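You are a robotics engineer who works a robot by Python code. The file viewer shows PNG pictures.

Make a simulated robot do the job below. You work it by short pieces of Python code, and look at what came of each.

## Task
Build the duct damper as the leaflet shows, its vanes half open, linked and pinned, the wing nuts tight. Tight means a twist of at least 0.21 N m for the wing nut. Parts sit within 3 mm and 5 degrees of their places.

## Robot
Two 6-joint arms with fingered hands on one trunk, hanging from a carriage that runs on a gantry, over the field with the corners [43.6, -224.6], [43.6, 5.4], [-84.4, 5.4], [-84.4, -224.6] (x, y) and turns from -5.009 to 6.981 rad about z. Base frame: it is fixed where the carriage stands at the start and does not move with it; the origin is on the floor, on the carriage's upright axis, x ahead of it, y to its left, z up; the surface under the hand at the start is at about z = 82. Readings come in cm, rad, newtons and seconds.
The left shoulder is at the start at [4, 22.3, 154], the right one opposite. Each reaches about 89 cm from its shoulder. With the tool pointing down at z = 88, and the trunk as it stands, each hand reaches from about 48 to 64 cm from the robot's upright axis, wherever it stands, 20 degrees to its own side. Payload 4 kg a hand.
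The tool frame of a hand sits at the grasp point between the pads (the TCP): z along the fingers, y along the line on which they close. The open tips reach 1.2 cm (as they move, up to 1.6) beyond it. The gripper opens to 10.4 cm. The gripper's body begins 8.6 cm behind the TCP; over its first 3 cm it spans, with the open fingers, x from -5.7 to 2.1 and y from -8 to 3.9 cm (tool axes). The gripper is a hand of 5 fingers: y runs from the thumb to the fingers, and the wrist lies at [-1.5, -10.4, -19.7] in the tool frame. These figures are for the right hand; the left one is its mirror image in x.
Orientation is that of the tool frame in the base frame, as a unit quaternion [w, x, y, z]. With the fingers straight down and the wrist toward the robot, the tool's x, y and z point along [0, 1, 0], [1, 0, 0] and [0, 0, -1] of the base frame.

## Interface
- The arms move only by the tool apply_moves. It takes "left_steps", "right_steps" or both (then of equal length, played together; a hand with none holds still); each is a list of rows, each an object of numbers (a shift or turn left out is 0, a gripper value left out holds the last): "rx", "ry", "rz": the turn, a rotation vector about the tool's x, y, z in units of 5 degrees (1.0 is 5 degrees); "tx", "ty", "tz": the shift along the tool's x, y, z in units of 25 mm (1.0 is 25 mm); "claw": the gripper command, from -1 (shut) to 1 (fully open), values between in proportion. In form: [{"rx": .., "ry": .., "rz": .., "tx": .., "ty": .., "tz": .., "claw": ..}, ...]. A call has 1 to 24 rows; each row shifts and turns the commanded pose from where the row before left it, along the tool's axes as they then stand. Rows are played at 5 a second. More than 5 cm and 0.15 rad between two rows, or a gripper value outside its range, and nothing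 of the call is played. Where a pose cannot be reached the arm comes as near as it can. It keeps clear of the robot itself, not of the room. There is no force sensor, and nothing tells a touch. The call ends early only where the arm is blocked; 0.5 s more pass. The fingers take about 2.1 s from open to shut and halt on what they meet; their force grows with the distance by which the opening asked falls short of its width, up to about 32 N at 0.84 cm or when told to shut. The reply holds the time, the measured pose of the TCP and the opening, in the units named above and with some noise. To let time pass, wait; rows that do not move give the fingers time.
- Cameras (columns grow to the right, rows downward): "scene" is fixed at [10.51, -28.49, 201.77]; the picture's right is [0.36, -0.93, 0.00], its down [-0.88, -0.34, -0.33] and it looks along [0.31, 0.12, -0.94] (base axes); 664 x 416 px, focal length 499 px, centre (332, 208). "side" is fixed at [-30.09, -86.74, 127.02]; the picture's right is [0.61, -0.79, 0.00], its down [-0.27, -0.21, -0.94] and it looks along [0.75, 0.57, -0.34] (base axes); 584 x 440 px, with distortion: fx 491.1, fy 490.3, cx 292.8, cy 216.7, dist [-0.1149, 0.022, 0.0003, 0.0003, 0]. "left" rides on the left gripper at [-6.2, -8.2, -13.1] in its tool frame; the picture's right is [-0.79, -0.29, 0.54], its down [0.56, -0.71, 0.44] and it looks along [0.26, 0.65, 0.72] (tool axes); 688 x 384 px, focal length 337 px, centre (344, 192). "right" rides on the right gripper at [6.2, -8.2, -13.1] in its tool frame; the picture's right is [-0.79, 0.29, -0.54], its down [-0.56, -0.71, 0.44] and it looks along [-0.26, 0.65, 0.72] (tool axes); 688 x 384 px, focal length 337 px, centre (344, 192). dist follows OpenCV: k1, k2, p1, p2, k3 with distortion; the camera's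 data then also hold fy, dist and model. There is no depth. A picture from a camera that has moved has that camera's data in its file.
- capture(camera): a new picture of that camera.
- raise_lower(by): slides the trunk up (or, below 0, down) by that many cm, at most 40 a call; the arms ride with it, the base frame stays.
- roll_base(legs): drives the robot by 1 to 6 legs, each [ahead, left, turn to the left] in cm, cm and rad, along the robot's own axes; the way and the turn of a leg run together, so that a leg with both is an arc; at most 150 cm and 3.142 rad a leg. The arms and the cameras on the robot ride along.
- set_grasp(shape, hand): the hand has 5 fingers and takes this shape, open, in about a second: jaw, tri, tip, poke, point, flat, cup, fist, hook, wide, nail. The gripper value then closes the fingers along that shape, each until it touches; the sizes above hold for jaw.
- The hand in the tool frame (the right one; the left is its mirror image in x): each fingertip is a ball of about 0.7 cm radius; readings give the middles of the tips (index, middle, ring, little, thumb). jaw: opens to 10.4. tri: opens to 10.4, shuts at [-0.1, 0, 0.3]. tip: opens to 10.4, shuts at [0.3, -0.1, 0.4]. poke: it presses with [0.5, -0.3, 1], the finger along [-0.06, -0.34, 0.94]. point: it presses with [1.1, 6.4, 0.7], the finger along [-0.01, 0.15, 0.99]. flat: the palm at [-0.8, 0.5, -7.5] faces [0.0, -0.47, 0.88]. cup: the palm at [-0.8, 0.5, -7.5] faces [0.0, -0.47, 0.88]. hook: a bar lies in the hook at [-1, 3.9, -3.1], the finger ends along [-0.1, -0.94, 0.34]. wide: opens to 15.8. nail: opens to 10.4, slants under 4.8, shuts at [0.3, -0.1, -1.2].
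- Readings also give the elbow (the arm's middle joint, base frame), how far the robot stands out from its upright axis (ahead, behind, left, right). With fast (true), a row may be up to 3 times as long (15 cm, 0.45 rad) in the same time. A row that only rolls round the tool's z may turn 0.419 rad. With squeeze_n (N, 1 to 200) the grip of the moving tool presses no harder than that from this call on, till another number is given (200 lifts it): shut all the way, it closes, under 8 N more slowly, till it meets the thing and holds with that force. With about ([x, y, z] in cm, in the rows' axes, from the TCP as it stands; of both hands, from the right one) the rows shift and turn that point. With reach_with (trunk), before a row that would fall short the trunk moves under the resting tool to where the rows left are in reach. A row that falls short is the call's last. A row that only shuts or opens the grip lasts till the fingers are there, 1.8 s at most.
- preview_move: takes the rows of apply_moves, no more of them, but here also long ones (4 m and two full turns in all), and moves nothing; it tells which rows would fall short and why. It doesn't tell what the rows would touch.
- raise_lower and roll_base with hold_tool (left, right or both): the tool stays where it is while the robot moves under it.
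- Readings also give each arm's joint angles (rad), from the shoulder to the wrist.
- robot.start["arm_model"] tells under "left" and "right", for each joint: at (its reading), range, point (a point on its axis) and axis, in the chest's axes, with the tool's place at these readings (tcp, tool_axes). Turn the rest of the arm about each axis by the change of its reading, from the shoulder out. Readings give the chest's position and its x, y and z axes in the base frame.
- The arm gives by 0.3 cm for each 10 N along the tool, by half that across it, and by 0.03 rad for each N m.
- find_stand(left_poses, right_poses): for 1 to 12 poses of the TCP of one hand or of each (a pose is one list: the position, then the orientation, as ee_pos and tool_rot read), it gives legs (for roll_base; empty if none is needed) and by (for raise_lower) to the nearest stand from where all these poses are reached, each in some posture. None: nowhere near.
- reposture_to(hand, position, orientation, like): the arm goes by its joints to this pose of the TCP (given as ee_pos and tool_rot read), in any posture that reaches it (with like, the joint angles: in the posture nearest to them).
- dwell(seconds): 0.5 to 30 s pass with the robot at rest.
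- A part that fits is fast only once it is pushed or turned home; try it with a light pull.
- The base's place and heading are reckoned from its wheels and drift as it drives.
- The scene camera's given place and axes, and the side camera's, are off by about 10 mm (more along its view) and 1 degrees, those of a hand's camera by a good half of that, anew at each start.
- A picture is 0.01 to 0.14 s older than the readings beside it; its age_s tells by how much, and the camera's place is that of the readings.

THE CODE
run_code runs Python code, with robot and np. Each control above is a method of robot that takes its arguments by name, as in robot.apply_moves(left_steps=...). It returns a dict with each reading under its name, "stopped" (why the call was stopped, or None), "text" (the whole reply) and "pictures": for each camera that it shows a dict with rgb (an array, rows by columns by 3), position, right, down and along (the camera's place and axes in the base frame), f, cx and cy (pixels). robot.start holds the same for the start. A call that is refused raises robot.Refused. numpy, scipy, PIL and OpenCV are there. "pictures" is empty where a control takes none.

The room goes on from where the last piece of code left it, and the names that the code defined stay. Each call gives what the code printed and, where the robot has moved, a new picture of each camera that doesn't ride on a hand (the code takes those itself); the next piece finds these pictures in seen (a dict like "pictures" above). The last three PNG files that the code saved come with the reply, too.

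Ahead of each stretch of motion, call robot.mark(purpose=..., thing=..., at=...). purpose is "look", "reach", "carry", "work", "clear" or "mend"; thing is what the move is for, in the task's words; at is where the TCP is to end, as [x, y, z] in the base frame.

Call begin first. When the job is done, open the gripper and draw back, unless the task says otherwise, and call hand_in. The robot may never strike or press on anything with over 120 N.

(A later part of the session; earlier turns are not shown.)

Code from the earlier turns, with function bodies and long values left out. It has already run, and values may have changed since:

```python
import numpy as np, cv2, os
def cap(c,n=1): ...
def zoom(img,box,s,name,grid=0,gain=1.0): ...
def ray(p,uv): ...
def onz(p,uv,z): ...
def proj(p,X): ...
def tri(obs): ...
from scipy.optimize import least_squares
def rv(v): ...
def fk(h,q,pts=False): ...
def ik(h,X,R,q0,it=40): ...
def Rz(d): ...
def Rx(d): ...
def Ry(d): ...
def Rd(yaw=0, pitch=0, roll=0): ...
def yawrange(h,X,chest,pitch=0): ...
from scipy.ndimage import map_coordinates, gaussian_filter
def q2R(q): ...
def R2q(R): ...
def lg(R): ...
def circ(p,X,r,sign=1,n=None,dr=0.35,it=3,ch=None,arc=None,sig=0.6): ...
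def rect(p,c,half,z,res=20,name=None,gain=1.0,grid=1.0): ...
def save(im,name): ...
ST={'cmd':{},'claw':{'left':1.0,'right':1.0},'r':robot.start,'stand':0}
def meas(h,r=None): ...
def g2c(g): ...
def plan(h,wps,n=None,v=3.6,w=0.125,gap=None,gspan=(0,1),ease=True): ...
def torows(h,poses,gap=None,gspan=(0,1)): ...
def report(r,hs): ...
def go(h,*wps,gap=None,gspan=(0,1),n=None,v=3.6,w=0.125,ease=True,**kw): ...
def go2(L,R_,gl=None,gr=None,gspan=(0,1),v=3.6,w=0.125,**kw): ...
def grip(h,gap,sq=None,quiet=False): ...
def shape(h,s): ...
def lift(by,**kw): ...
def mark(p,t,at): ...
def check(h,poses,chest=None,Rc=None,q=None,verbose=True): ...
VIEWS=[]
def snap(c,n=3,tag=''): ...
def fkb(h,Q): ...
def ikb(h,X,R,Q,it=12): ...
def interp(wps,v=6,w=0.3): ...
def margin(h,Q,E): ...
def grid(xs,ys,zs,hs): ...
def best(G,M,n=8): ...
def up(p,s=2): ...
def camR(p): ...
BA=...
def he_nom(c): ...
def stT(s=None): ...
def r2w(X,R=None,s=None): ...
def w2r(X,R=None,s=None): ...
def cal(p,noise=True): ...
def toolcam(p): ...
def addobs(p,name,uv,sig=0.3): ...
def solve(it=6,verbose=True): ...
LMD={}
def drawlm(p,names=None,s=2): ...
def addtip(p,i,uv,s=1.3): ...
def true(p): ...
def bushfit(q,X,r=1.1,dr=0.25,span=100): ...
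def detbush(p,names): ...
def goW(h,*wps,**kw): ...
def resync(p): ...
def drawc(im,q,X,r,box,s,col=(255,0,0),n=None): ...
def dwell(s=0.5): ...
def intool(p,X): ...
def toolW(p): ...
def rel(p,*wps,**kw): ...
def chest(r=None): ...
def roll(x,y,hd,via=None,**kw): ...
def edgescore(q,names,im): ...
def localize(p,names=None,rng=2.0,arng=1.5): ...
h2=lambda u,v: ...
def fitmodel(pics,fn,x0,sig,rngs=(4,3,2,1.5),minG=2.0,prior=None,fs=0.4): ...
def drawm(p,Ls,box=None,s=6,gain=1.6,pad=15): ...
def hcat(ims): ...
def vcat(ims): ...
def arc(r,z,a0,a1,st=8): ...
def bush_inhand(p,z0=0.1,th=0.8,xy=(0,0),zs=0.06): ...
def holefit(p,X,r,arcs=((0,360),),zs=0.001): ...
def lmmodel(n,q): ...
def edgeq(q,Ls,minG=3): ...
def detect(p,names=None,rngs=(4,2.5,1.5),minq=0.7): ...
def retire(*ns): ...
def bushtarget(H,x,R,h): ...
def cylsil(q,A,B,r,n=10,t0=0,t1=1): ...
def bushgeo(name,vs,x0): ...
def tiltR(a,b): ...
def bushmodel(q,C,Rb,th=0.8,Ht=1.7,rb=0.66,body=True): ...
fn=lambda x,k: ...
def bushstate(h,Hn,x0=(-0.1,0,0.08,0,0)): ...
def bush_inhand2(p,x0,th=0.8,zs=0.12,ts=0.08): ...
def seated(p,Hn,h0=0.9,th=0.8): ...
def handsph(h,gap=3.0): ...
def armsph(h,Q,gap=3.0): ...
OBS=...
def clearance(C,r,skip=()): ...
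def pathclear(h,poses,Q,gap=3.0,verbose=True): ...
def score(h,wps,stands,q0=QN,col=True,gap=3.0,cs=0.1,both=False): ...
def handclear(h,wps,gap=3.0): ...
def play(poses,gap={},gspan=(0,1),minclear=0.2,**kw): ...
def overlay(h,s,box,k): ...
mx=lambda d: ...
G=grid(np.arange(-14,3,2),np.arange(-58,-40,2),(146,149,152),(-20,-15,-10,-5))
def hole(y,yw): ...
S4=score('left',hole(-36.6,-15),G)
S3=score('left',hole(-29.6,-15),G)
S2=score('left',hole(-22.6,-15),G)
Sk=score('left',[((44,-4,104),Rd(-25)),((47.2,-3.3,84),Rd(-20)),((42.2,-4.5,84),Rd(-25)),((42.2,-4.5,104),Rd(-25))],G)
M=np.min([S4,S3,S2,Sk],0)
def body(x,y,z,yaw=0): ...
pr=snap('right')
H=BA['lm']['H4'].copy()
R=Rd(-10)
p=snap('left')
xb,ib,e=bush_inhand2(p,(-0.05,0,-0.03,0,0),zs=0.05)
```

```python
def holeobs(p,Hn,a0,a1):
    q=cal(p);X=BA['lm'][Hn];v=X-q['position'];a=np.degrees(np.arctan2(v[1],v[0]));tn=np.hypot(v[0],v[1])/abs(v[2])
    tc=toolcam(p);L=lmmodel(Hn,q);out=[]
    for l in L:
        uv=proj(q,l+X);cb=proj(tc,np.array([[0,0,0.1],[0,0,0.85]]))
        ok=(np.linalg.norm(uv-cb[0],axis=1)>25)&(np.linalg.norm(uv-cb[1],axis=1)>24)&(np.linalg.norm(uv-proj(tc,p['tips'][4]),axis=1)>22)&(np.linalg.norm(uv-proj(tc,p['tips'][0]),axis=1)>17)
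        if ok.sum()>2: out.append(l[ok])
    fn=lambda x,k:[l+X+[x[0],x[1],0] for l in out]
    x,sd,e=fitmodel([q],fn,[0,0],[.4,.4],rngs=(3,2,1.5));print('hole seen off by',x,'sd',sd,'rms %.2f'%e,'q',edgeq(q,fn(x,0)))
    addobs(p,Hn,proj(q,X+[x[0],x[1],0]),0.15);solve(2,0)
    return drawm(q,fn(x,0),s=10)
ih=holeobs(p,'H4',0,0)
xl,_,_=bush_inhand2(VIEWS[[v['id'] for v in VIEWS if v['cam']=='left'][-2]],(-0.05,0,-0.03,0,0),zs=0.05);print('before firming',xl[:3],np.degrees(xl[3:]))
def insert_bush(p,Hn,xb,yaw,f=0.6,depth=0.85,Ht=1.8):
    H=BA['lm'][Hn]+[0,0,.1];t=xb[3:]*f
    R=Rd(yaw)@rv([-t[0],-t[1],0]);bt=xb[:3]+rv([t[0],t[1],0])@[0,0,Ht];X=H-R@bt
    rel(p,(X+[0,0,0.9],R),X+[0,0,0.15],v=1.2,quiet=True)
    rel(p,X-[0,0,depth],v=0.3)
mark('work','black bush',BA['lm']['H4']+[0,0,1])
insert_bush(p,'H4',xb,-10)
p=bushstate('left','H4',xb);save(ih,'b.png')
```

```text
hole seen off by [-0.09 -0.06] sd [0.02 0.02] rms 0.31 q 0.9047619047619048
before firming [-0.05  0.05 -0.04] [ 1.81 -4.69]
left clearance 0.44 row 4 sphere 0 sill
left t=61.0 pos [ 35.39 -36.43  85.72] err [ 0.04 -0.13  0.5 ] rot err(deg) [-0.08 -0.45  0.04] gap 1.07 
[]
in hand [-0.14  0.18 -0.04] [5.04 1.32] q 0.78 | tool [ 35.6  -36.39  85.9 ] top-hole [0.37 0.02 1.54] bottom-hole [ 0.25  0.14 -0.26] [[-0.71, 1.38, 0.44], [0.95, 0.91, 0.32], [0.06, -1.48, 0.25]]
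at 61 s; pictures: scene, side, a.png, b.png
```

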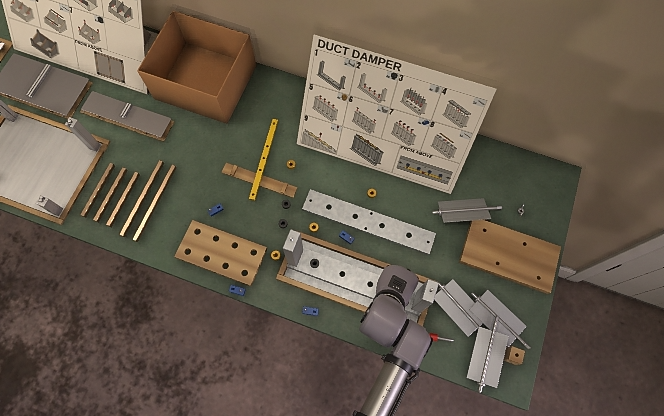

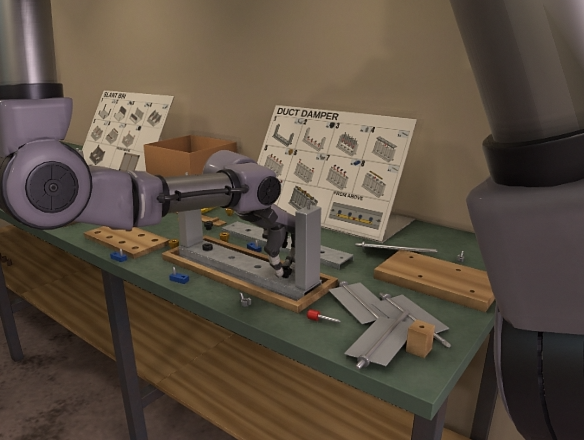

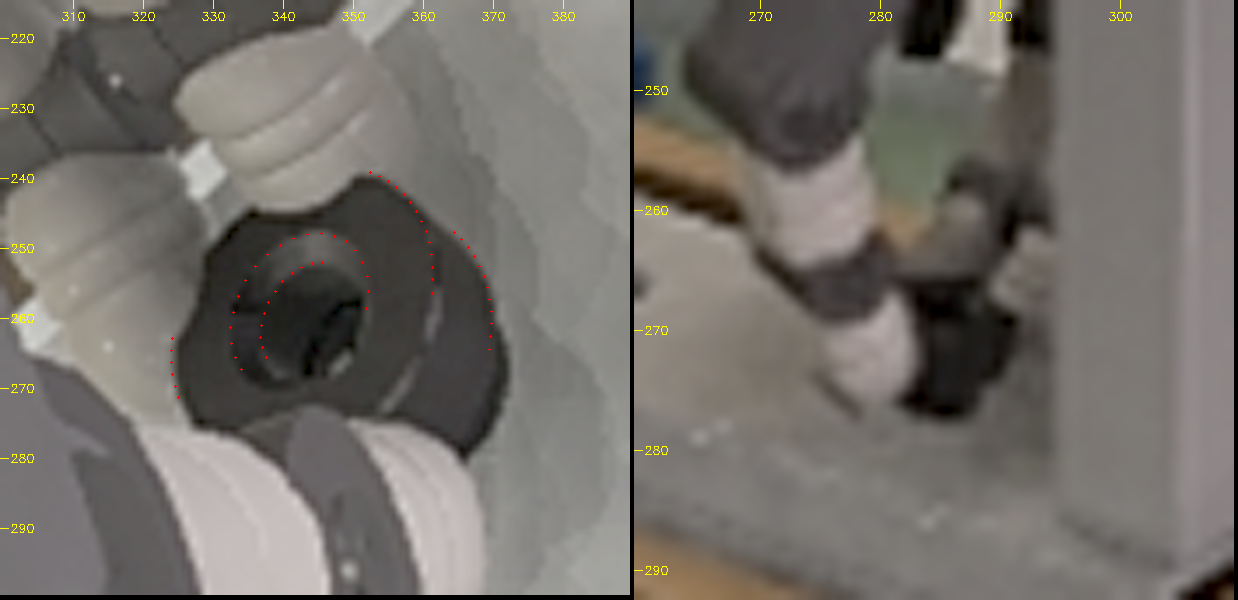

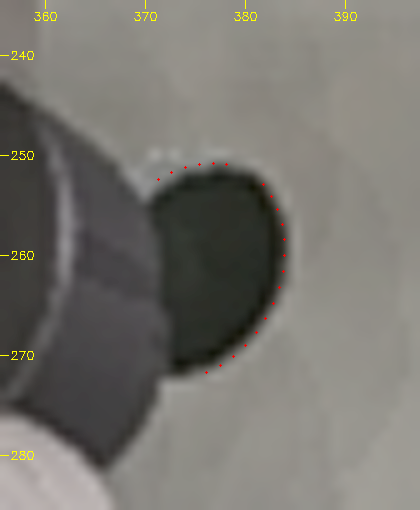

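```python
lib=r'''
def handmask(p,extra=0):
    tc=toolcam(p);m=np.zeros(p['rgb'].shape[:2],np.uint8);S=handsph(p['cam'],max(2.5,p['tips'][0][1]-p['tips'][4][1]-1.4))
    for x,y,z,r in list(S[:-3])+[(0,0,0.6,1.4+extra)]:
        d=(np.array([x,y,z])-tc['position'])@tc['along']
        if d>1: uv=proj(tc,[x,y,z]);cv2.circle(m,(int(uv[0]),int(uv[1])),int(r*337/d*1.25+8),1,-1)
    poly=np.array([(430,100),(460,70),(688,95),(688,384),(540,384),(400,360),(360,280)]);
    if p['cam']=='left': poly=np.c_[688-poly[:,0],poly[:,1]+12]
    cv2.fillPoly(m,[poly],1);return m>0
def cast(q,uv):
    o,d=ray(q,uv);bt=1e9;bn=None
    for n,B in OBS.items():
        if n.startswith('leaf') or n=='nest': continue
        B=np.array(B,float);t1=(B[0::2]-o)/d;t2=(B[1::2]-o)/d;a=np.minimum(t1,t2);tn=a.max();tf=np.maximum(t1,t2).min()
        if 0<tn<tf and tn<bt: bt=tn;bn=n;ax=a.argmax()
    if bn is None or bn=='wall': return None
    X=o+d*bt
    if bn=='table':
        if X[0]>63.5 and -42<X[1]<1:
            nrm=np.array([-26.2,0,15.]);nrm/=np.linalg.norm(nrm);X=o+d*((np.array([64.5,0,82.5])-o)@nrm)/(d@nrm);return X,nrm,0.3
        return onz(q,uv,83.0),np.array([0,0,1.]),0.6
    return X,np.eye(3)[ax],0.3
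def tie(pa,pb,nmax=40,extra=0,show=False,mask=None):
    """add corner features common to two near hand pictures to the fit"""
    qa,qb=cal(pa),cal(pb);ga,gb=[cv2.cvtColor(p['rgb'],cv2.COLOR_RGB2GRAY).astype(np.float32) for p in(pa,pb)];ma,mb=handmask(pa,extra),handmask(pb,extra)
    if mask is not None: ma=ma|mask;mb=mb|mask
    F=cv2.goodFeaturesToTrack(np.sqrt(ga),nmax*2,0.01,14,mask=(~ma).astype(np.uint8),blockSize=5);n=0;w=7
    gy,gx=np.mgrid[-w-4:w+5,-w-4:w+5]
    for f in (F[:,0] if F is not None else []):
        if not(12<f[0]<676 and 12<f[1]<372): continue
        c=cast(qa,f)
        if c is None: continue
        X,nrm,sz=c;U=np.c_[(f[0]+gx).ravel(),(f[1]+gy).ravel()];D=((U[:,0]-344)/qa['f'])[:,None]*qa['right']+((U[:,1]-192)/qa['f'])[:,None]*qa['down']+qa['along']
        Pw=qa['position']+D*(((X-qa['position'])@nrm)/(D@nrm))[:,None];V=proj(qb,Pw)
        if V.min()<1 or V[:,0].max()>686 or V[:,1].max()>382 or mb[V[:,1].astype(int),V[:,0].astype(int)].any(): continue
        Bp=map_coordinates(gb,[V[:,1],V[:,0]],order=3).reshape(gx.shape).astype(np.float32);Ap=ga[int(f[1])-w:int(f[1])+w+1,int(f[0])-w:int(f[0])+w+1]
        cc=cv2.matchTemplate(Bp,Ap,cv2.TM_CCOEFF_NORMED);j,i=np.unravel_index(cc.argmax(),cc.shape)
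        if cc.max()<0.9 or min(i,j)==0 or max(i,j)==8: continue
        def rs(z):
            b=map_coordinates(Bp,[gy[4:-4,4:-4].ravel()+w+4+z[1],gx[4:-4,4:-4].ravel()+w+4+z[0]],order=3);a=Ap.ravel()
            return (b-b.mean())/b.std()-(a-a.mean())/a.std()
        so=least_squares(rs,[i-4.,j-4.],diff_step=None,x_scale=1,jac=lambda z:np.c_[(rs(z+[.1,0])-rs(z-[.1,0]))/.2,(rs(z+[0,.1])-rs(z-[0,.1]))/.2]);ev=np.linalg.eigvalsh(so.jac.T@so.jac)
        if np.sqrt(np.mean(so.fun**2))>0.25 or ev[0]<0.08*ev[1]: continue
        o,d=ray(qa,f+so.x);X2=o+d*((X-o)@nrm)/(d@nrm);nm='f%d_%d_%d'%(pa['id'],f[0],f[1])
        if nm not in BA['lm']: BA['lm'][nm]=X;BA['prior'][nm]=(X[2],sz)
        addobs(pa,nm,f,0.3);addobs(pb,nm,proj(qb,X2),0.3);n+=1
        if n>=nmax: break
    return n
_drawlm=globals().get('_drawlm',drawlm)
def drawlm(p,s=2): return _drawlm(p,[n for n in BA['lm'] if n in LMD or (p['id'],n) in BA['obs']],s)
'''
open('lib11.py','w').write(lib); exec(lib)
LV=[v for v in VIEWS if v['cam']=='left'];ph,p=LV[-2],LV[-1]
print(tie(ph,p));solve(3,1);xc=p['bush']
Xw,Rw=toolW(p);top=Xw+Rw@xc[:3]-BA['lm']['H4']-[0,0,.1];ax=Rw@rv([xc[3],xc[4],0])@[0,0,1];print(Xw,top,top+1.8*ax,ax)
save(drawlm(p),'a.png')
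```

```text
11
n 283 median px 0.09 view rms [0.05 0.04 0.05] [0.04 0.06 0.05]
outliers []
[ 35.47 -36.38  85.81] [0.22 0.02 1.45] [ 0.1   0.14 -0.34] [-0.07  0.07 -1.  ]
at 61 s; pictures: a.png
```

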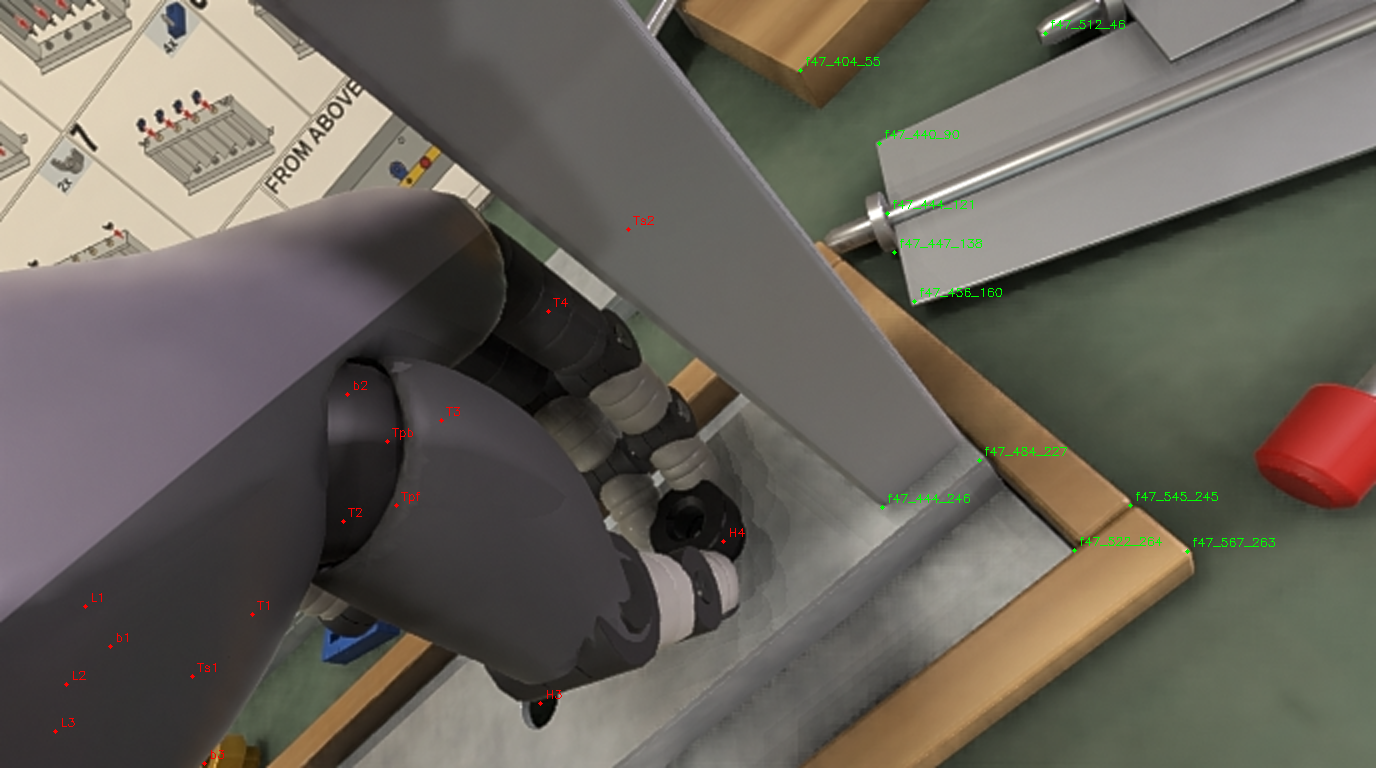

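```python
mark('mend','black bush',BA['lm']['H4']+[0,0,1])
X,R=ST['cmd']['left']
go('left',X+[0,0,0.62],n=2)
def bushstate(h,Hn,x0,ref=None,zs=0.06,Ht=1.8,th=0.8):
    p=snap(h);o=detect(p);nt=tie(ref,p) if ref is not None else 0;solve(2,0)
    res=[bush_inhand2(p,np.array(x0)+[dx,0,0,0,0],zs=zs,th=th) for dx in (0,-0.12,0.12)]
    xc,ic,e=max(res,key=lambda r:r[2])
    Xw,Rw=toolW(p);top=Xw+Rw@xc[:3]-BA['lm'][Hn]-[0,0,.1];ax=Rw@rv([xc[3],xc[4],0])@[0,0,1]
    print(o,nt,'in hand',xc[:3],np.degrees(xc[3:]),'q %.2f'%e,'| tool',Xw,'top-hole',top,'bottom-hole',top+Ht*ax,'tool-cmd',w2r(Xw)-p['cmd'][0])
    s=snap('side');u,v=proj(cal(s),BA['lm'][Hn]).astype(int);box=(u-18,v-22,u+18,v+12);im=zoom(s['rgb'],box,17,None,10,1.8)
    for L in (arc(.7,0,0,350,15)+BA['lm'][Hn]+[0,0,.1],):
        for a in (proj(cal(s),L)-box[:2]+.5)*17: cv2.circle(im,(int(a[0]),int(a[1])),1,(255,0,0),-1)
    save(hcat([ic,im]),'a.png');p['bush']=xc;return p
p=bushstate('left','H4',(-0.12,0.08,-0.03,0.03,0),ph)
```

```text
left clearance 0.75 row 0 sphere 0 sill
left t=61.8 pos [ 35.41 -36.36  86.03] err [ 0.06 -0.06  0.19] rot err(deg) [-0.07 -0.29  0.04] gap 0.98 
[] 12 in hand [-0.19  0.06 -0.03] [-0.48  1.26] q 0.75 | tool [ 35.44 -36.39  85.93] top-hole [ 0.07 -0.01  1.55] bottom-hole [ 0.12  0.08 -0.24] tool-cmd [ 0.08 -0.09  0.09]
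at 62 s; pictures: scene, side, a.png
```

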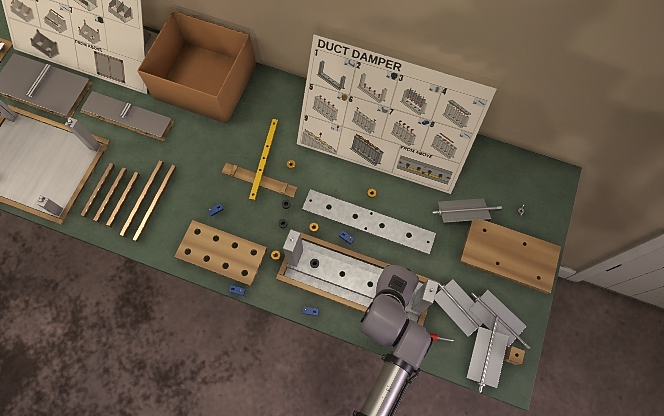

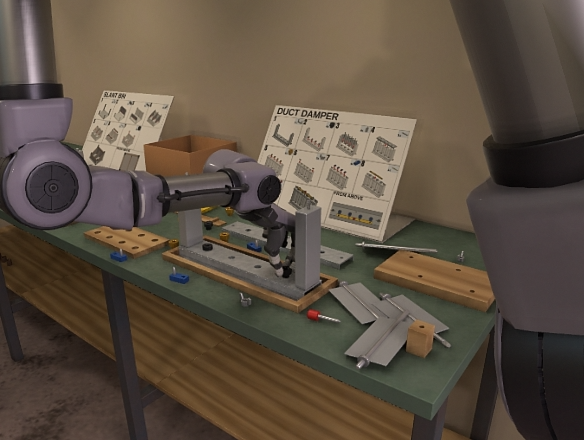

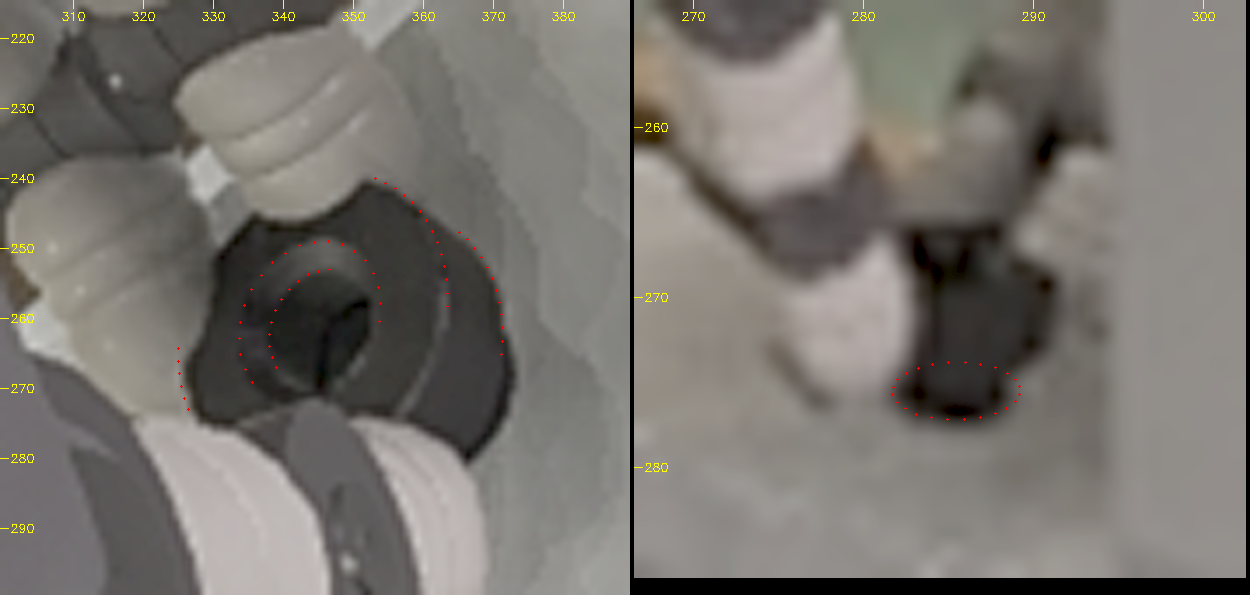

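```python
mark('work','black bush',BA['lm']['H4']+[0,0,1])
X,R=ST['cmd']['left']
go('left',X+[-0.17,-0.09,0],X+[-0.2,-0.09,-0.6],v=0.2)
p=bushstate('left','H4',p['bush'],ph)
```

```text
left clearance 0.46 row 5 sphere 0 sill
left t=63.3 pos [ 35.24 -36.5   85.39] err [ 0.09 -0.11  0.15] rot err(deg) [-0.01 -0.54  0.04] gap 0.98 
[] 9 in hand [-0.18  0.11 -0.03] [3.28 0.88] q 0.88 | tool [ 35.35 -36.45  85.48] top-hole [ 0.04 -0.07  1.11] bottom-hole [-0.02  0.02 -0.69] tool-cmd [ 0.16 -0.06  0.24]
at 63 s; pictures: scene, side, a.png
```

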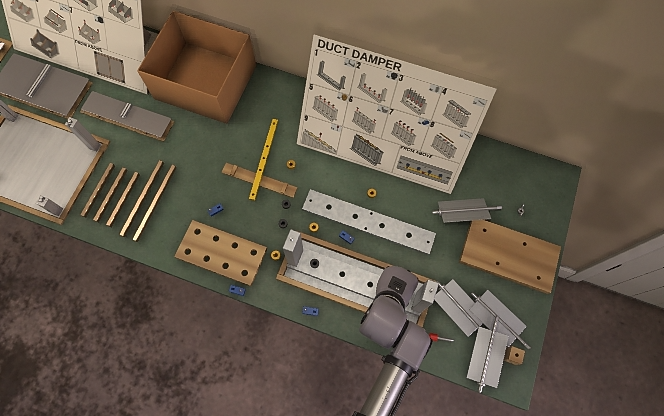

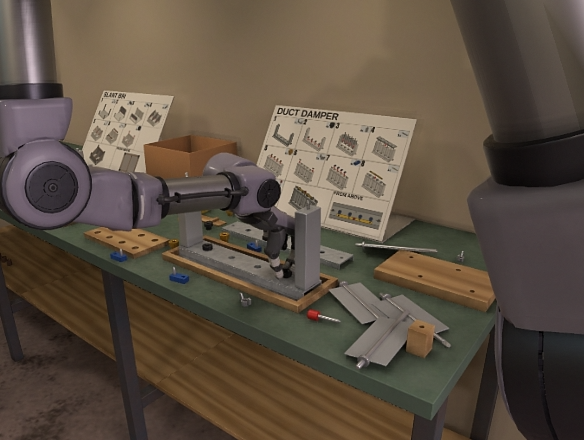

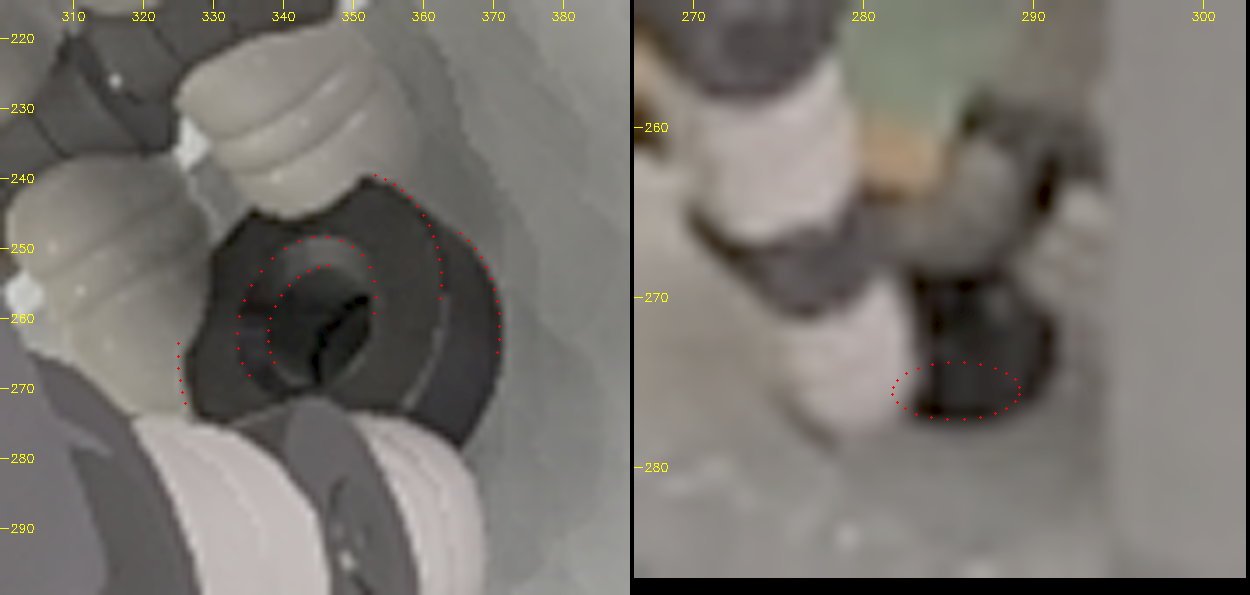

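```python
mark('clear','black bush',BA['lm']['H4']+[0,0,3])
grip('left',2.9,quiet=True)
X,R=ST['cmd']['left']
go('left',(X+[0.1,0.15,2.1],Rd(-10)))
p=snap('left');print(detect(p),tie(ph,p));solve(2,0)
save(seated(p,'H4'),'a.png')
```

```text
left t=66.4 pos [ 35.13 -36.17  87.39] err [-0.12  0.07  0.05] rot err(deg) [-0.04 -0.48 -0.23] gap 2.97 
[] 17
bush top over the plate [0.   0.01 1.  ] [0.03 0.01 0.05] 0.49837402851310997
at 66 s; pictures: scene, side, a.png
```

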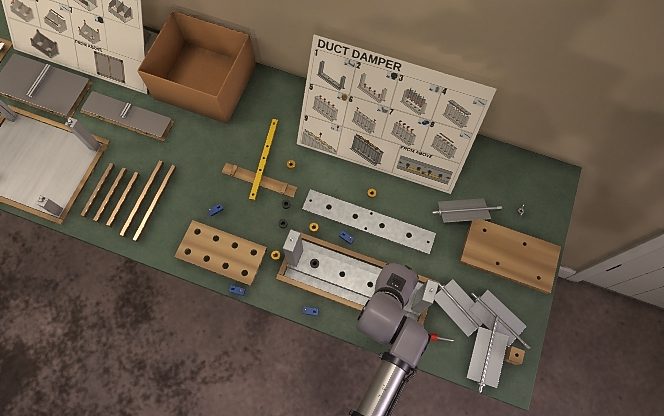

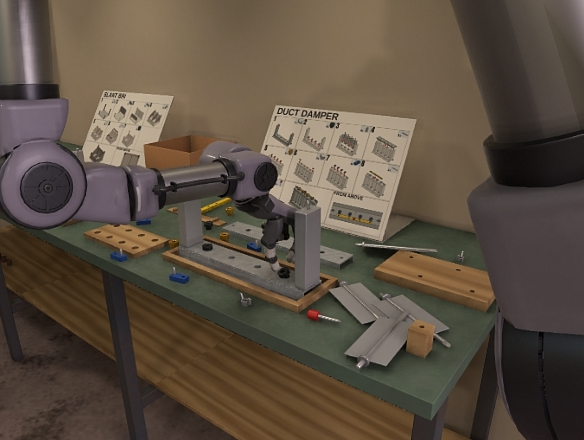

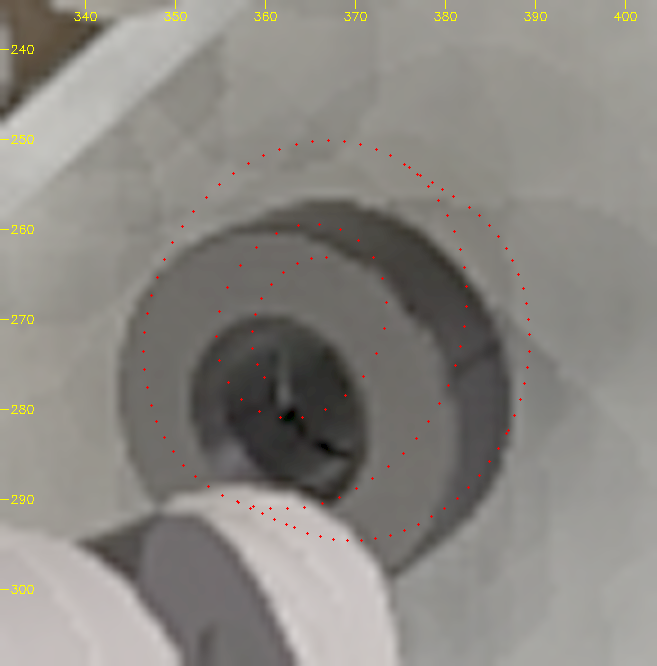

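```python
q=cal(p);H=BA['lm']['H4']+[0,0,.1];s=snap('side',6);qs=cal(s)
def fullfit(q,uv,H,tilts,z=1.2,th=0.8):
    out=[]
    for t in tilts:
        C0=onz(q,uv,H[2]+z);fn=lambda x,k:bushmodel(q,x[:3],tiltR(*x[3:]),th=th,body=False)
        x,sd,e=fitmodel([q],fn,np.r_[C0,np.radians(t)],[.3,.3,.3,.2,.2],minG=1.0,rngs=(4,3,3,2,1.5));out.append((edgeq(q,fn(x,0),2),x,sd,fn(x,0)))
    e,x,sd,L=max(out,key=lambda o:o[0]);Rb=tiltR(*x[3:]);print('q %.2f'%e,'top',x[:3]-H,'tilt',np.degrees(x[3:]),'sd',sd,'bottom',x[:3]-Rb[:,2]*1.75-H);return x,L
x,L=fullfit(q,(362,280),H,[(0,-15),(0,-25),(-10,-20),(10,-20)])
save(hcat([drawm(q,L,s=10,gain=2.0),drawm(qs,bushmodel(qs,x[:3],tiltR(*x[3:]))[:3]+[arc(.7,0,0,350,20)+H],s=22,gain=2,pad=8)]),'a.png');print(intool(p,x[:3]),p['tips'][[0,1,4]])
```

```text
q 0.81 top [-0.49  0.37  1.15] tilt [-16.87 -24.61] sd [0.04 0.02 0.06 0.02 0.02] bottom [ 0.23 -0.12 -0.36]
[ 0.07 -0.41  1.81] [[-0.72  2.1   0.33]
 [ 0.97  2.19  0.42]
 [ 0.04 -2.19  0.3 ]]
at 66 s; pictures: a.png
```

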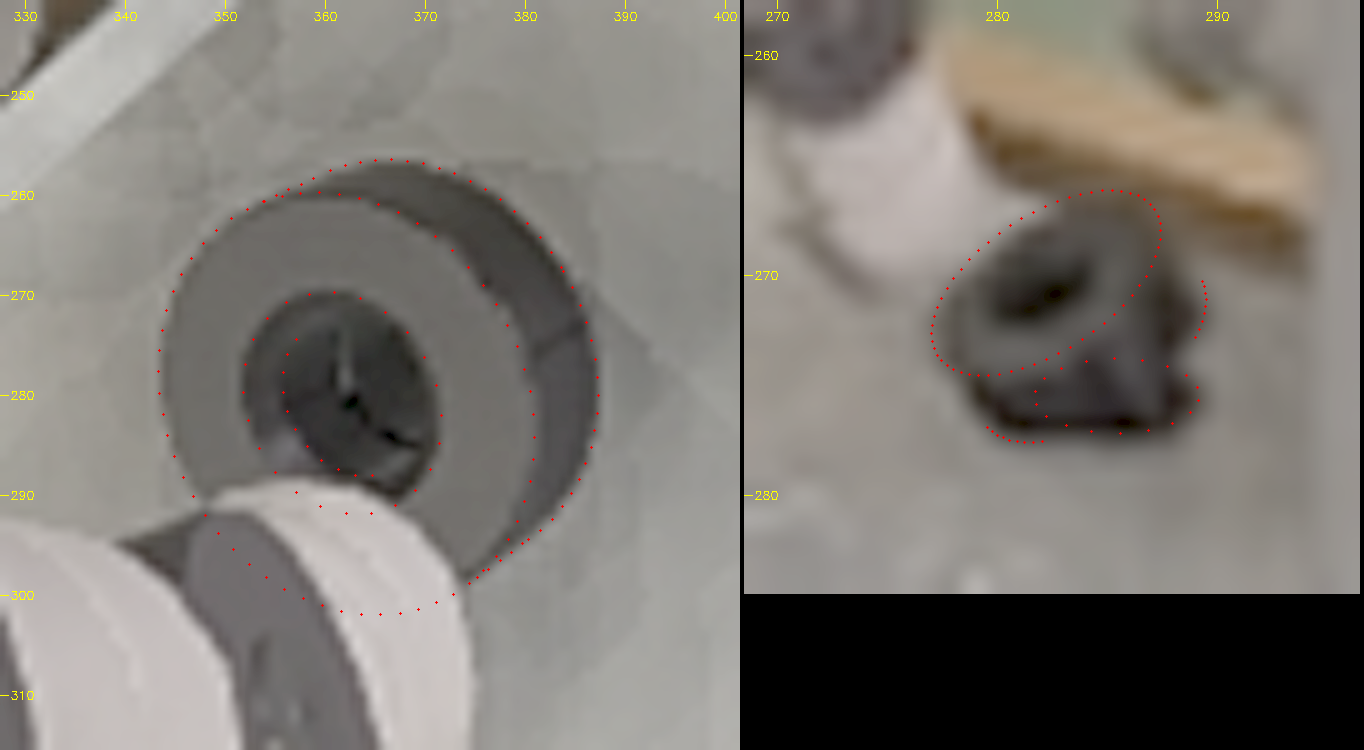

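```python
def hist(h,n=8):
    for v in [v for v in VIEWS if v['cam']==h][-n:]:
        Xw,Rw=w2r(*toolW(v),s=v['stand']);Xc,Rc=v['cmd']
        print(v['id'],v['t'],'cmd',Xc,'fit-cmd',Xw-Xc,np.degrees(lg(Rw@Rc.T)),'read-cmd',v['tcp']-Xc,'cam-cmd',true(v)[0]-Xc,sum(k[0]==v['id'] for k in BA['obs']),v['tips'][[0,1,4],1])
hist('left',6);hist('right',14)
```

```text
45 56.5 cmd [ 44.69 -37.73 104.91] fit-cmd [-0.22  0.06  0.06] [-0.03 -0.19 -0.15] read-cmd [-0.19  0.13  0.09] cam-cmd [-0.18  0.11  0.08] 8 [ 1.38  1.23 -1.58]
47 58.7 cmd [ 33.99 -36.01  88.27] fit-cmd [-0.06 -0.12  0.14] [-0.2  -0.65 -0.28] read-cmd [-0.17 -0.13  0.09] cam-cmd [-0.19 -0.18  0.02] 19 [ 1.38  1.   -1.48]
48 61.0 cmd [ 35.35 -36.3   85.22] fit-cmd [ 0.08 -0.05  0.58] [-0.02 -0.43  0.07] read-cmd [ 0.04 -0.13  0.5 ] cam-cmd [ 0.13 -0.09  0.69] 11 [ 1.38  0.91 -1.48]
50 61.8 cmd [ 35.35 -36.3   85.84] fit-cmd [ 0.06 -0.06  0.06] [-0.04 -0.27  0.05] read-cmd [ 0.06 -0.06  0.19] cam-cmd [ 0.14 -0.09  0.12] 12 [ 1.38  0.91 -1.48]
52 63.3 cmd [ 35.15 -36.39  85.24] fit-cmd [ 0.16 -0.04  0.24] [ 0.02 -0.41  0.01] read-cmd [ 0.09 -0.11  0.15] cam-cmd [ 0.09 -0.01  0.21] 9 [ 1.38  0.91 -1.48]
54 66.4 cmd [ 35.25 -36.24  87.34] fit-cmd [-0.   -0.08  0.02] [-0.06 -0.42 -0.17] read-cmd [-0.12  0.07  0.05] cam-cmd [ 0.04 -0.03 -0.04] 17 [ 2.1   2.19 -2.19]
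21 26.1 cmd [25.05 -7.26 84.34] fit-cmd [-0.14  0.01 -0.27] [ 0.06 -0.06  0.1 ] read-cmd [-0.07  0.14 -0.25] cam-cmd [-0.18  0.05 -0.26] 5 [ 1.3   1.37 -1.6 ]
22 28.0 cmd [ 33.39 -15.89  88.23] fit-cmd [-0.04 -0.04 -0.15] [-0.06 -0.08 -0.16] read-cmd [-0.06 -0.07 -0.21] cam-cmd [-0.11 -0.11 -0.1 ] 4 [ 1.3   1.37 -1.6 ]
23 29.3 cmd [ 35.32 -15.38  86.75] fit-cmd [-0.1   0.01 -0.19] [-0.13 -0.23 -0.03] read-cmd [-0.07  0.02 -0.16] cam-cmd [-0.09 -0.04 -0.23] 3 [ 1.3   1.37 -1.58]
24 30.6 cmd [ 35.33 -15.48  85.67] fit-cmd [0.12 0.18 0.2 ] [-0.04 -0.39  0.09] read-cmd [0.07 0.14 0.25] cam-cmd [0.2  0.13 0.25] 3 [ 1.3   1.14 -1.57]
26 31.1 cmd [ 35.11 -15.7   85.67] fit-cmd [0.28 0.27 0.21] [ 0.09 -0.52  0.11] read-cmd [0.27 0.23 0.31] cam-cmd [0.35 0.21 0.27] 3 [ 1.3   1.28 -1.57]
28 31.8 cmd [ 34.71 -15.75  85.67] fit-cmd [0.49 0.2  0.33] [-0.04 -0.72  0.13] read-cmd [0.51 0.2  0.25] cam-cmd [0.42 0.2  0.33] 3 [ 1.5   1.28 -1.44]
31 33.6 cmd [ 35.35 -15.33  85.9 ] fit-cmd [0.04 0.01 0.07] [-0.21 -0.3   0.1 ] read-cmd [-0.02  0.03  0.09] cam-cmd [0.06 0.01 0.02] 3 [ 1.31  1.28 -1.63]
33 35.1 cmd [ 35.35 -15.33  85.9 ] fit-cmd [-0.09  0.09 -0.3 ] [ 0.   -0.26 -0.03] read-cmd [-0.11  0.08 -0.26] cam-cmd [-0.18  0.02 -0.34] 3 [ 1.89  1.9  -1.93]
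35 37.2 cmd [ 35.42 -15.52  86.25] fit-cmd [-0.17  0.03 -0.22] [-0.16 -0.2   0.01] read-cmd [-0.15  0.15 -0.09] cam-cmd [-0.14  0.12 -0.19] 3 [ 1.29  1.36 -1.38]
37 38.9 cmd [ 35.17 -15.46  85.48] fit-cmd [0.02 0.06 0.08] [-0.05  0.01  0.05] read-cmd [ 0.06  0.19 -0.03] cam-cmd [-0.    0.03  0.03] 3 [ 1.29  1.36 -1.38]
39 42.1 cmd [ 35.12 -15.66  87.43] fit-cmd [-0.15  0.04 -0.27] [0.12 0.02 0.07] read-cmd [-0.01  0.14 -0.26] cam-cmd [-0.06  0.06 -0.14] 3 [ 2.21  2.14 -2.39]
41 45.7 cmd [ 35.14 -15.51  85.73] fit-cmd [0.18 0.12 0.45] [ 0.12 -0.68  0.32] read-cmd [0.19 0.15 0.6 ] cam-cmd [0.23 0.16 0.45] 3 [ 0.19  0.03 -0.21]
42 47.0 cmd [ 33.28 -18.01  91.59] fit-cmd [ 0.01  0.01 -0.14] [-0.11 -0.17 -0.11] read-cmd [-0.   -0.02 -0.15] cam-cmd [ 0.08  0.07 -0.08] 5 [0.5  0.03 0.03]
46 56.5 cmd [ 29.88 -97.06 109.86] fit-cmd [-0.03  0.09  0.07] [ 0.14 -0.38 -0.32] read-cmd [-0.06  0.12  0.01] cam-cmd [-0.03  0.09  0.07] 0 [ 2.42  2.27 -2.4 ]
at 66 s; pictures: none, as the robot has not moved
```

```python
SV=[v for v in VIEWS if v['cam']=='side'];print([(v['id'],v['t']) for v in SV])
def sv(v,Hn,top):
    q=cal(v);H=BA['lm'][Hn]+[0,0,.1];u,w=proj(q,H).astype(int);box=(u-11,w-14,u+12,w+7);C=H+top
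    return drawm(q,[arc(1.1,0,0,350,15)+C,arc(1.1,-.8,120,310,15)+C,arc(.7,0,120,310,20)+H],box,20,1.8)
ims=[sv(VIEWS[49],'H4',[.22,.02,1.45]),sv(VIEWS[51],'H4',[.07,0,1.55]),sv(VIEWS[53],'H4',[.04,-.07,1.11])]
ims2=[sv(VIEWS[38],'H1',[.06,0,1.15]),sv(VIEWS[40],'H1',[0,0,.8]),sv(VIEWS[55],'H1',[0,0,.8])]
save(vcat([hcat(ims),hcat(ims2)]),'a.png')
```

```text
[(1, 0.0), (25, 30.6), (27, 31.1), (29, 31.8), (30, 31.8), (32, 33.6), (34, 35.1), (36, 37.2), (38, 38.9), (40, 42.1), (43, 47.0), (49, 61.0), (51, 61.8), (53, 63.3), (55, 66.4)]
at 66 s; pictures: a.png
```

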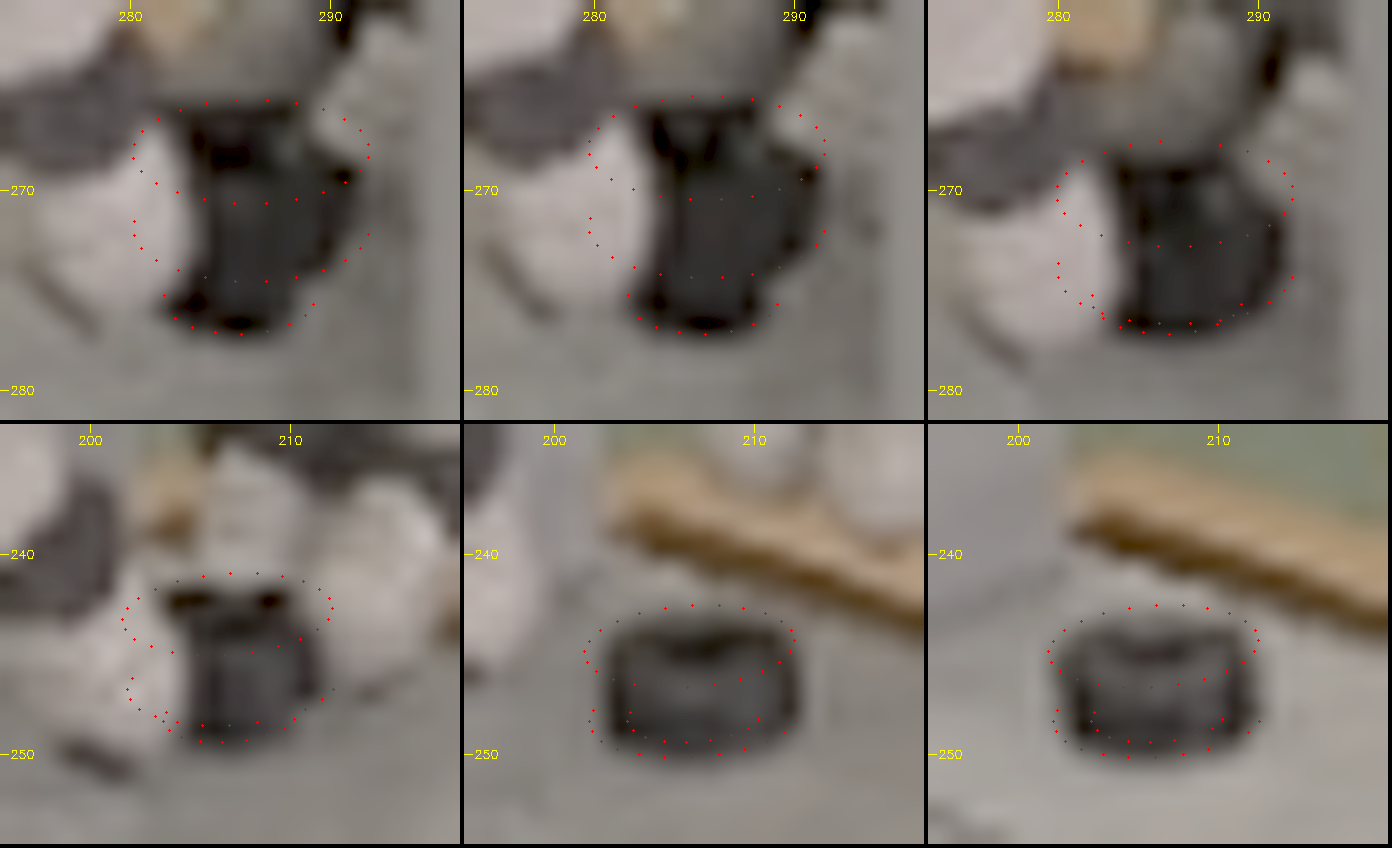

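```python
lib=r'''
def seg(A,B,st=0.5):
    A=np.array(A,float);B=np.array(B,float);n=max(3,int(np.linalg.norm(B-A)/st)+1);return A+(B-A)*np.linspace(0,1,n)[:,None]
FR=dict(g=np.array([2.25,14.3,16.6,3.0,14.1,0.15]),pose=np.array([35.33,-26.06,84.46,0.0]),bush=set(),holes={1,2,3,4},top=False,occ=[])
HY={1:10.5,2:3.5,3:-3.5,4:-10.5}
def f2w(L,pose=None):
    pose=FR['pose'] if pose is None else pose;c,s=np.cos(pose[3]),np.sin(pose[3]);return np.asarray(L,float)@np.array([[c,s,0],[-s,c,0],[0,0,1]])+pose[:3]
def w2f(X,pose=None):
    pose=FR['pose'] if pose is None else pose;c,s=np.cos(pose[3]),np.sin(pose[3]);return (np.asarray(X,float)-pose[:3])@np.array([[c,-s,0],[s,c,0],[0,0,1]])
def frame_edges(cam,g):
    """edges in the frame's own axes as seen from cam (frame axes)"""
    a,yi,yo,w,ht,rb=g;L=[]
    for sg in(1,-1):
        cs=[np.array([sx*(a-rb),sg*y,0]) for sx in(1,-1) for y in(yi+rb,yo-rb)];c0=np.mean(cs,0);v0=(c0-cam)[:2];ang=[np.cross(np.r_[v0,0],np.r_[(c-cam)[:2],0])[2]/np.linalg.norm((c-cam)[:2]) for c in cs]
        for i,s in((int(np.argmax(ang)),1),(int(np.argmin(ang)),-1)):
            v=(cs[i]-cam)[:2];v/=np.linalg.norm(v);o=cs[i]+s*rb*np.array([-v[1],v[0],0]);L.append(seg(o+[0,0,.5],o+[0,0,13.4],0.5))
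        if abs(cam[1])<yi or cam[1]*sg<0: L.append(seg([-1.8,sg*yi,0],[1.8,sg*yi,0],0.3)*[1,1,1])
    L.append(seg([-w,-13.8,0],[-w,13.8,0],0.7));L.append(seg([w,-13.8,0],[w,13.8,0],0.7))
    for i,y in HY.items():
        C=np.array([0,y,0.]);v=C-cam;an=np.degrees(np.arctan2(v[1],v[0]));tn=np.hypot(v[0],v[1])/abs(v[2])
        if i in FR['holes']:
            sp=np.degrees(np.arccos(min(0.9,0.1*tn/0.7)))-12;L+=[arc(.7,-.2,an-sp,an+sp,8)[:0].tolist() and None or np.c_[.7*np.cos(np.radians(an+np.linspace(-sp,sp,14))),.7*np.sin(np.radians(an+np.linspace(-sp,sp,14))),np.full(14,-.2)]+C,
                np.c_[.7*np.cos(np.radians(an+180+np.linspace(-sp,sp,14))),.7*np.sin(np.radians(an+180+np.linspace(-sp,sp,14))),np.zeros(14)]+C]
    return L
def occluded(cam,Pts,boxes):
    D=Pts-cam;out=np.zeros(len(Pts),bool)
    for B in boxes:
        B=np.array(B,float);t1=(B[0::2]-cam)/(D+1e-12);t2=(B[1::2]-cam)/(D+1e-12);tn=np.minimum(t1,t2).max(1);tf=np.maximum(t1,t2).min(1)
        out|=(tn<tf)&(tn>0)&(tn<1-0.6/np.linalg.norm(D,axis=1))
    return out
def visible_sets(q,Ls,mask,cam,toW,boxes):
    out=[]
    for L in Ls:
        W=toW(L);uv=proj(q,W);Hh,Ww=q['rgb'].shape[:2];ok=((W-q['position'])@q['along']>3)&(uv[:,0]>4)&(uv[:,0]<Ww-5)&(uv[:,1]>4)&(uv[:,1]<Hh-5)
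        if mask is not None: ok&=~mask[np.clip(uv[:,1],0,Hh-1).astype(int),np.clip(uv[:,0],0,Ww-1).astype(int)]
        ok&=~occluded(cam,L,boxes);out.append(np.where(ok)[0] if ok.sum()>2 else None)
    return out
def framefit(ps,free_g=False,pose=None,sig=(.3,.3,.04,.004),extra=0,draw=False,upd=True):
    qs=[cal(p) for p in ps];pose=FR['pose'].copy() if pose is None else pose;a,yi,yo,w,ht,rb=FR['g']
    boxes=[(-a+.1,a-.1,yi+.1,yo-.1,0,ht),(-a+.1,a-.1,-yo+.1,-yi-.1,0,ht)]+FR['occ'];cams=[w2f(q['position'],pose) for q in qs]
    vis=[visible_sets(q,frame_edges(c,FR['g']),handmask(p,extra) if 'tips' in p else None,c,lambda L:f2w(L,pose),boxes) for p,q,c in zip(ps,qs,cams)]
    def fn(x,k):
        g=FR['g']+(np.r_[x[4:8],0,x[8]] if free_g else 0);return [f2w(L[i],x[:4]) for L,i in zip(frame_edges(cams[k],g),vis[k]) if i is not None]
    x,sd,e=fitmodel(qs,fn,np.r_[pose,np.zeros(5 if free_g else 0)],np.r_[sig,[.2,.2,.2,.2,.1] if free_g else []],rngs=(5,3,2,1.5),minG=1.5)
    print('frame',x[:3],'%.2f deg'%np.degrees(x[3]),'sd',sd[:3],'rms %.2f'%e,'q',[round(edgeq(q,fn(x,k),2),2) for k,q in enumerate(qs)])
    if free_g: FR['g']=FR['g']+np.r_[x[4:8],0,x[8]];print(FR['g'])
    if upd: FR['pose']=x[:4].copy()
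    return [drawm(q,fn(x,k),(0,0,q['rgb'].shape[1],q['rgb'].shape[0]),2,1.2) for k,q in enumerate(qs)] if draw else x[:4]
'''
open('lib12.py','w').write(lib); exec(lib)
print([BA['lm'][n] for n in('H1','H2','H3','H4')])
FR['holes']={1,2,3,4}
ims=framefit([VIEWS[i] for i in(3,19,22,23)],True,sig=(.05,.05,.03,.002),draw=True)
ims=framefit([VIEWS[i] for i in(3,19,22,23)],True,sig=(.05,.05,.03,.002),draw=True)
save(ims[2],'a.png');P00=FR['pose'].copy();FR['holes']={2,3}
for i in(22,23,24,26,28,31,35,37,39,41,42,47,48,50,52,54): print(i,end=' ');framefit([VIEWS[i]],pose=P00,upd=False)
save(framefit([VIEWS[54]],pose=P00,upd=False,draw=True)[0],'b.png')
```

```text
[array([ 35.37, -15.59,  84.3 ]), array([ 35.38, -22.58,  84.3 ]), array([ 35.38, -29.58,  84.3 ]), array([ 35.39, -36.57,  84.3 ])]
frame [ 35.38 -26.08  84.4 ] 0.03 deg sd [0.01 0.01 0.02] rms 0.24 q [np.float64(0.98), np.float64(0.93), np.float64(0.93), np.float64(0.87)]
[ 2.27 14.21 16.6   2.81 14.1   0.15]
frame [ 35.39 -26.08  84.36] 0.03 deg sd [0.01 0.01 0.02] rms 0.24 q [np.float64(0.98), np.float64(0.93), np.float64(0.97), np.float64(0.87)]
[ 2.27 14.21 16.6   2.8  14.1   0.15]
22 frame [ 35.38 -26.09  84.35] 0.02 deg sd [0.05 0.01 0.03] rms 0.23 q [np.float64(0.97)]
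23 frame [ 35.39 -26.07  84.36] -0.01 deg sd [0.04 0.01 0.04] rms 0.16 q [np.float64(0.92)]
24 frame [ 35.36 -26.09  84.36] -0.10 deg sd [0.04 0.01 0.04] rms 0.27 q [np.float64(0.84)]
26 frame [ 35.36 -26.1   84.36] -0.06 deg sd [0.04 0.01 0.04] rms 0.26 q [np.float64(0.86)]
28 frame [ 35.44 -26.08  84.38] 0.38 deg sd [0.04 0.01 0.04] rms 0.29 q [np.float64(0.87)]
31 frame [ 35.38 -26.08  84.36] 0.00 deg sd [0.04 0.01 0.04] rms 0.19 q [np.float64(0.89)]
35 frame [ 35.39 -26.09  84.36] 0.04 deg sd [0.04 0.01 0.04] rms 0.19 q [np.float64(0.79)]
37 frame [ 35.37 -26.09  84.36] 0.04 deg sd [0.05 0.01 0.04] rms 0.24 q [np.float64(0.91)]
39 frame [ 35.38 -26.1   84.37] 0.04 deg sd [0.05 0.01 0.04] rms 0.22 q [np.float64(0.94)]
41 frame [ 35.35 -26.07  84.35] -0.12 deg sd [0.04 0.01 0.04] rms 0.27 q [np.float64(0.78)]
42 frame [ 35.38 -26.1   84.36] -0.01 deg sd [0.03 0.01 0.03] rms 0.22 q [np.float64(0.88)]
47 frame [ 35.4  -26.06  84.36] 0.08 deg sd [0.04 0.01 0.03] rms 0.20 q [np.float64(0.95)]
48 frame [ 35.4  -26.07  84.36] 0.14 deg sd [0.04 0.01 0.03] rms 0.22 q [np.float64(0.9)]
50 frame [ 35.42 -26.06  84.36] 0.10 deg sd [0.04 0.01 0.03] rms 0.24 q [np.float64(0.86)]
52 frame [ 35.36 -26.07  84.36] 0.08 deg sd [0.05 0.01 0.03] rms 0.20 q [np.float64(0.91)]
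54 frame [ 35.38 -26.06  84.36] -0.01 deg sd [0.03 0.01 0.03] rms 0.22 q [np.float64(0.83)]
frame [ 35.38 -26.06  84.36] -0.01 deg sd [0.03 0.01 0.03] rms 0.22 q [np.float64(0.83)]
at 66 s; pictures: a.png, b.png
```

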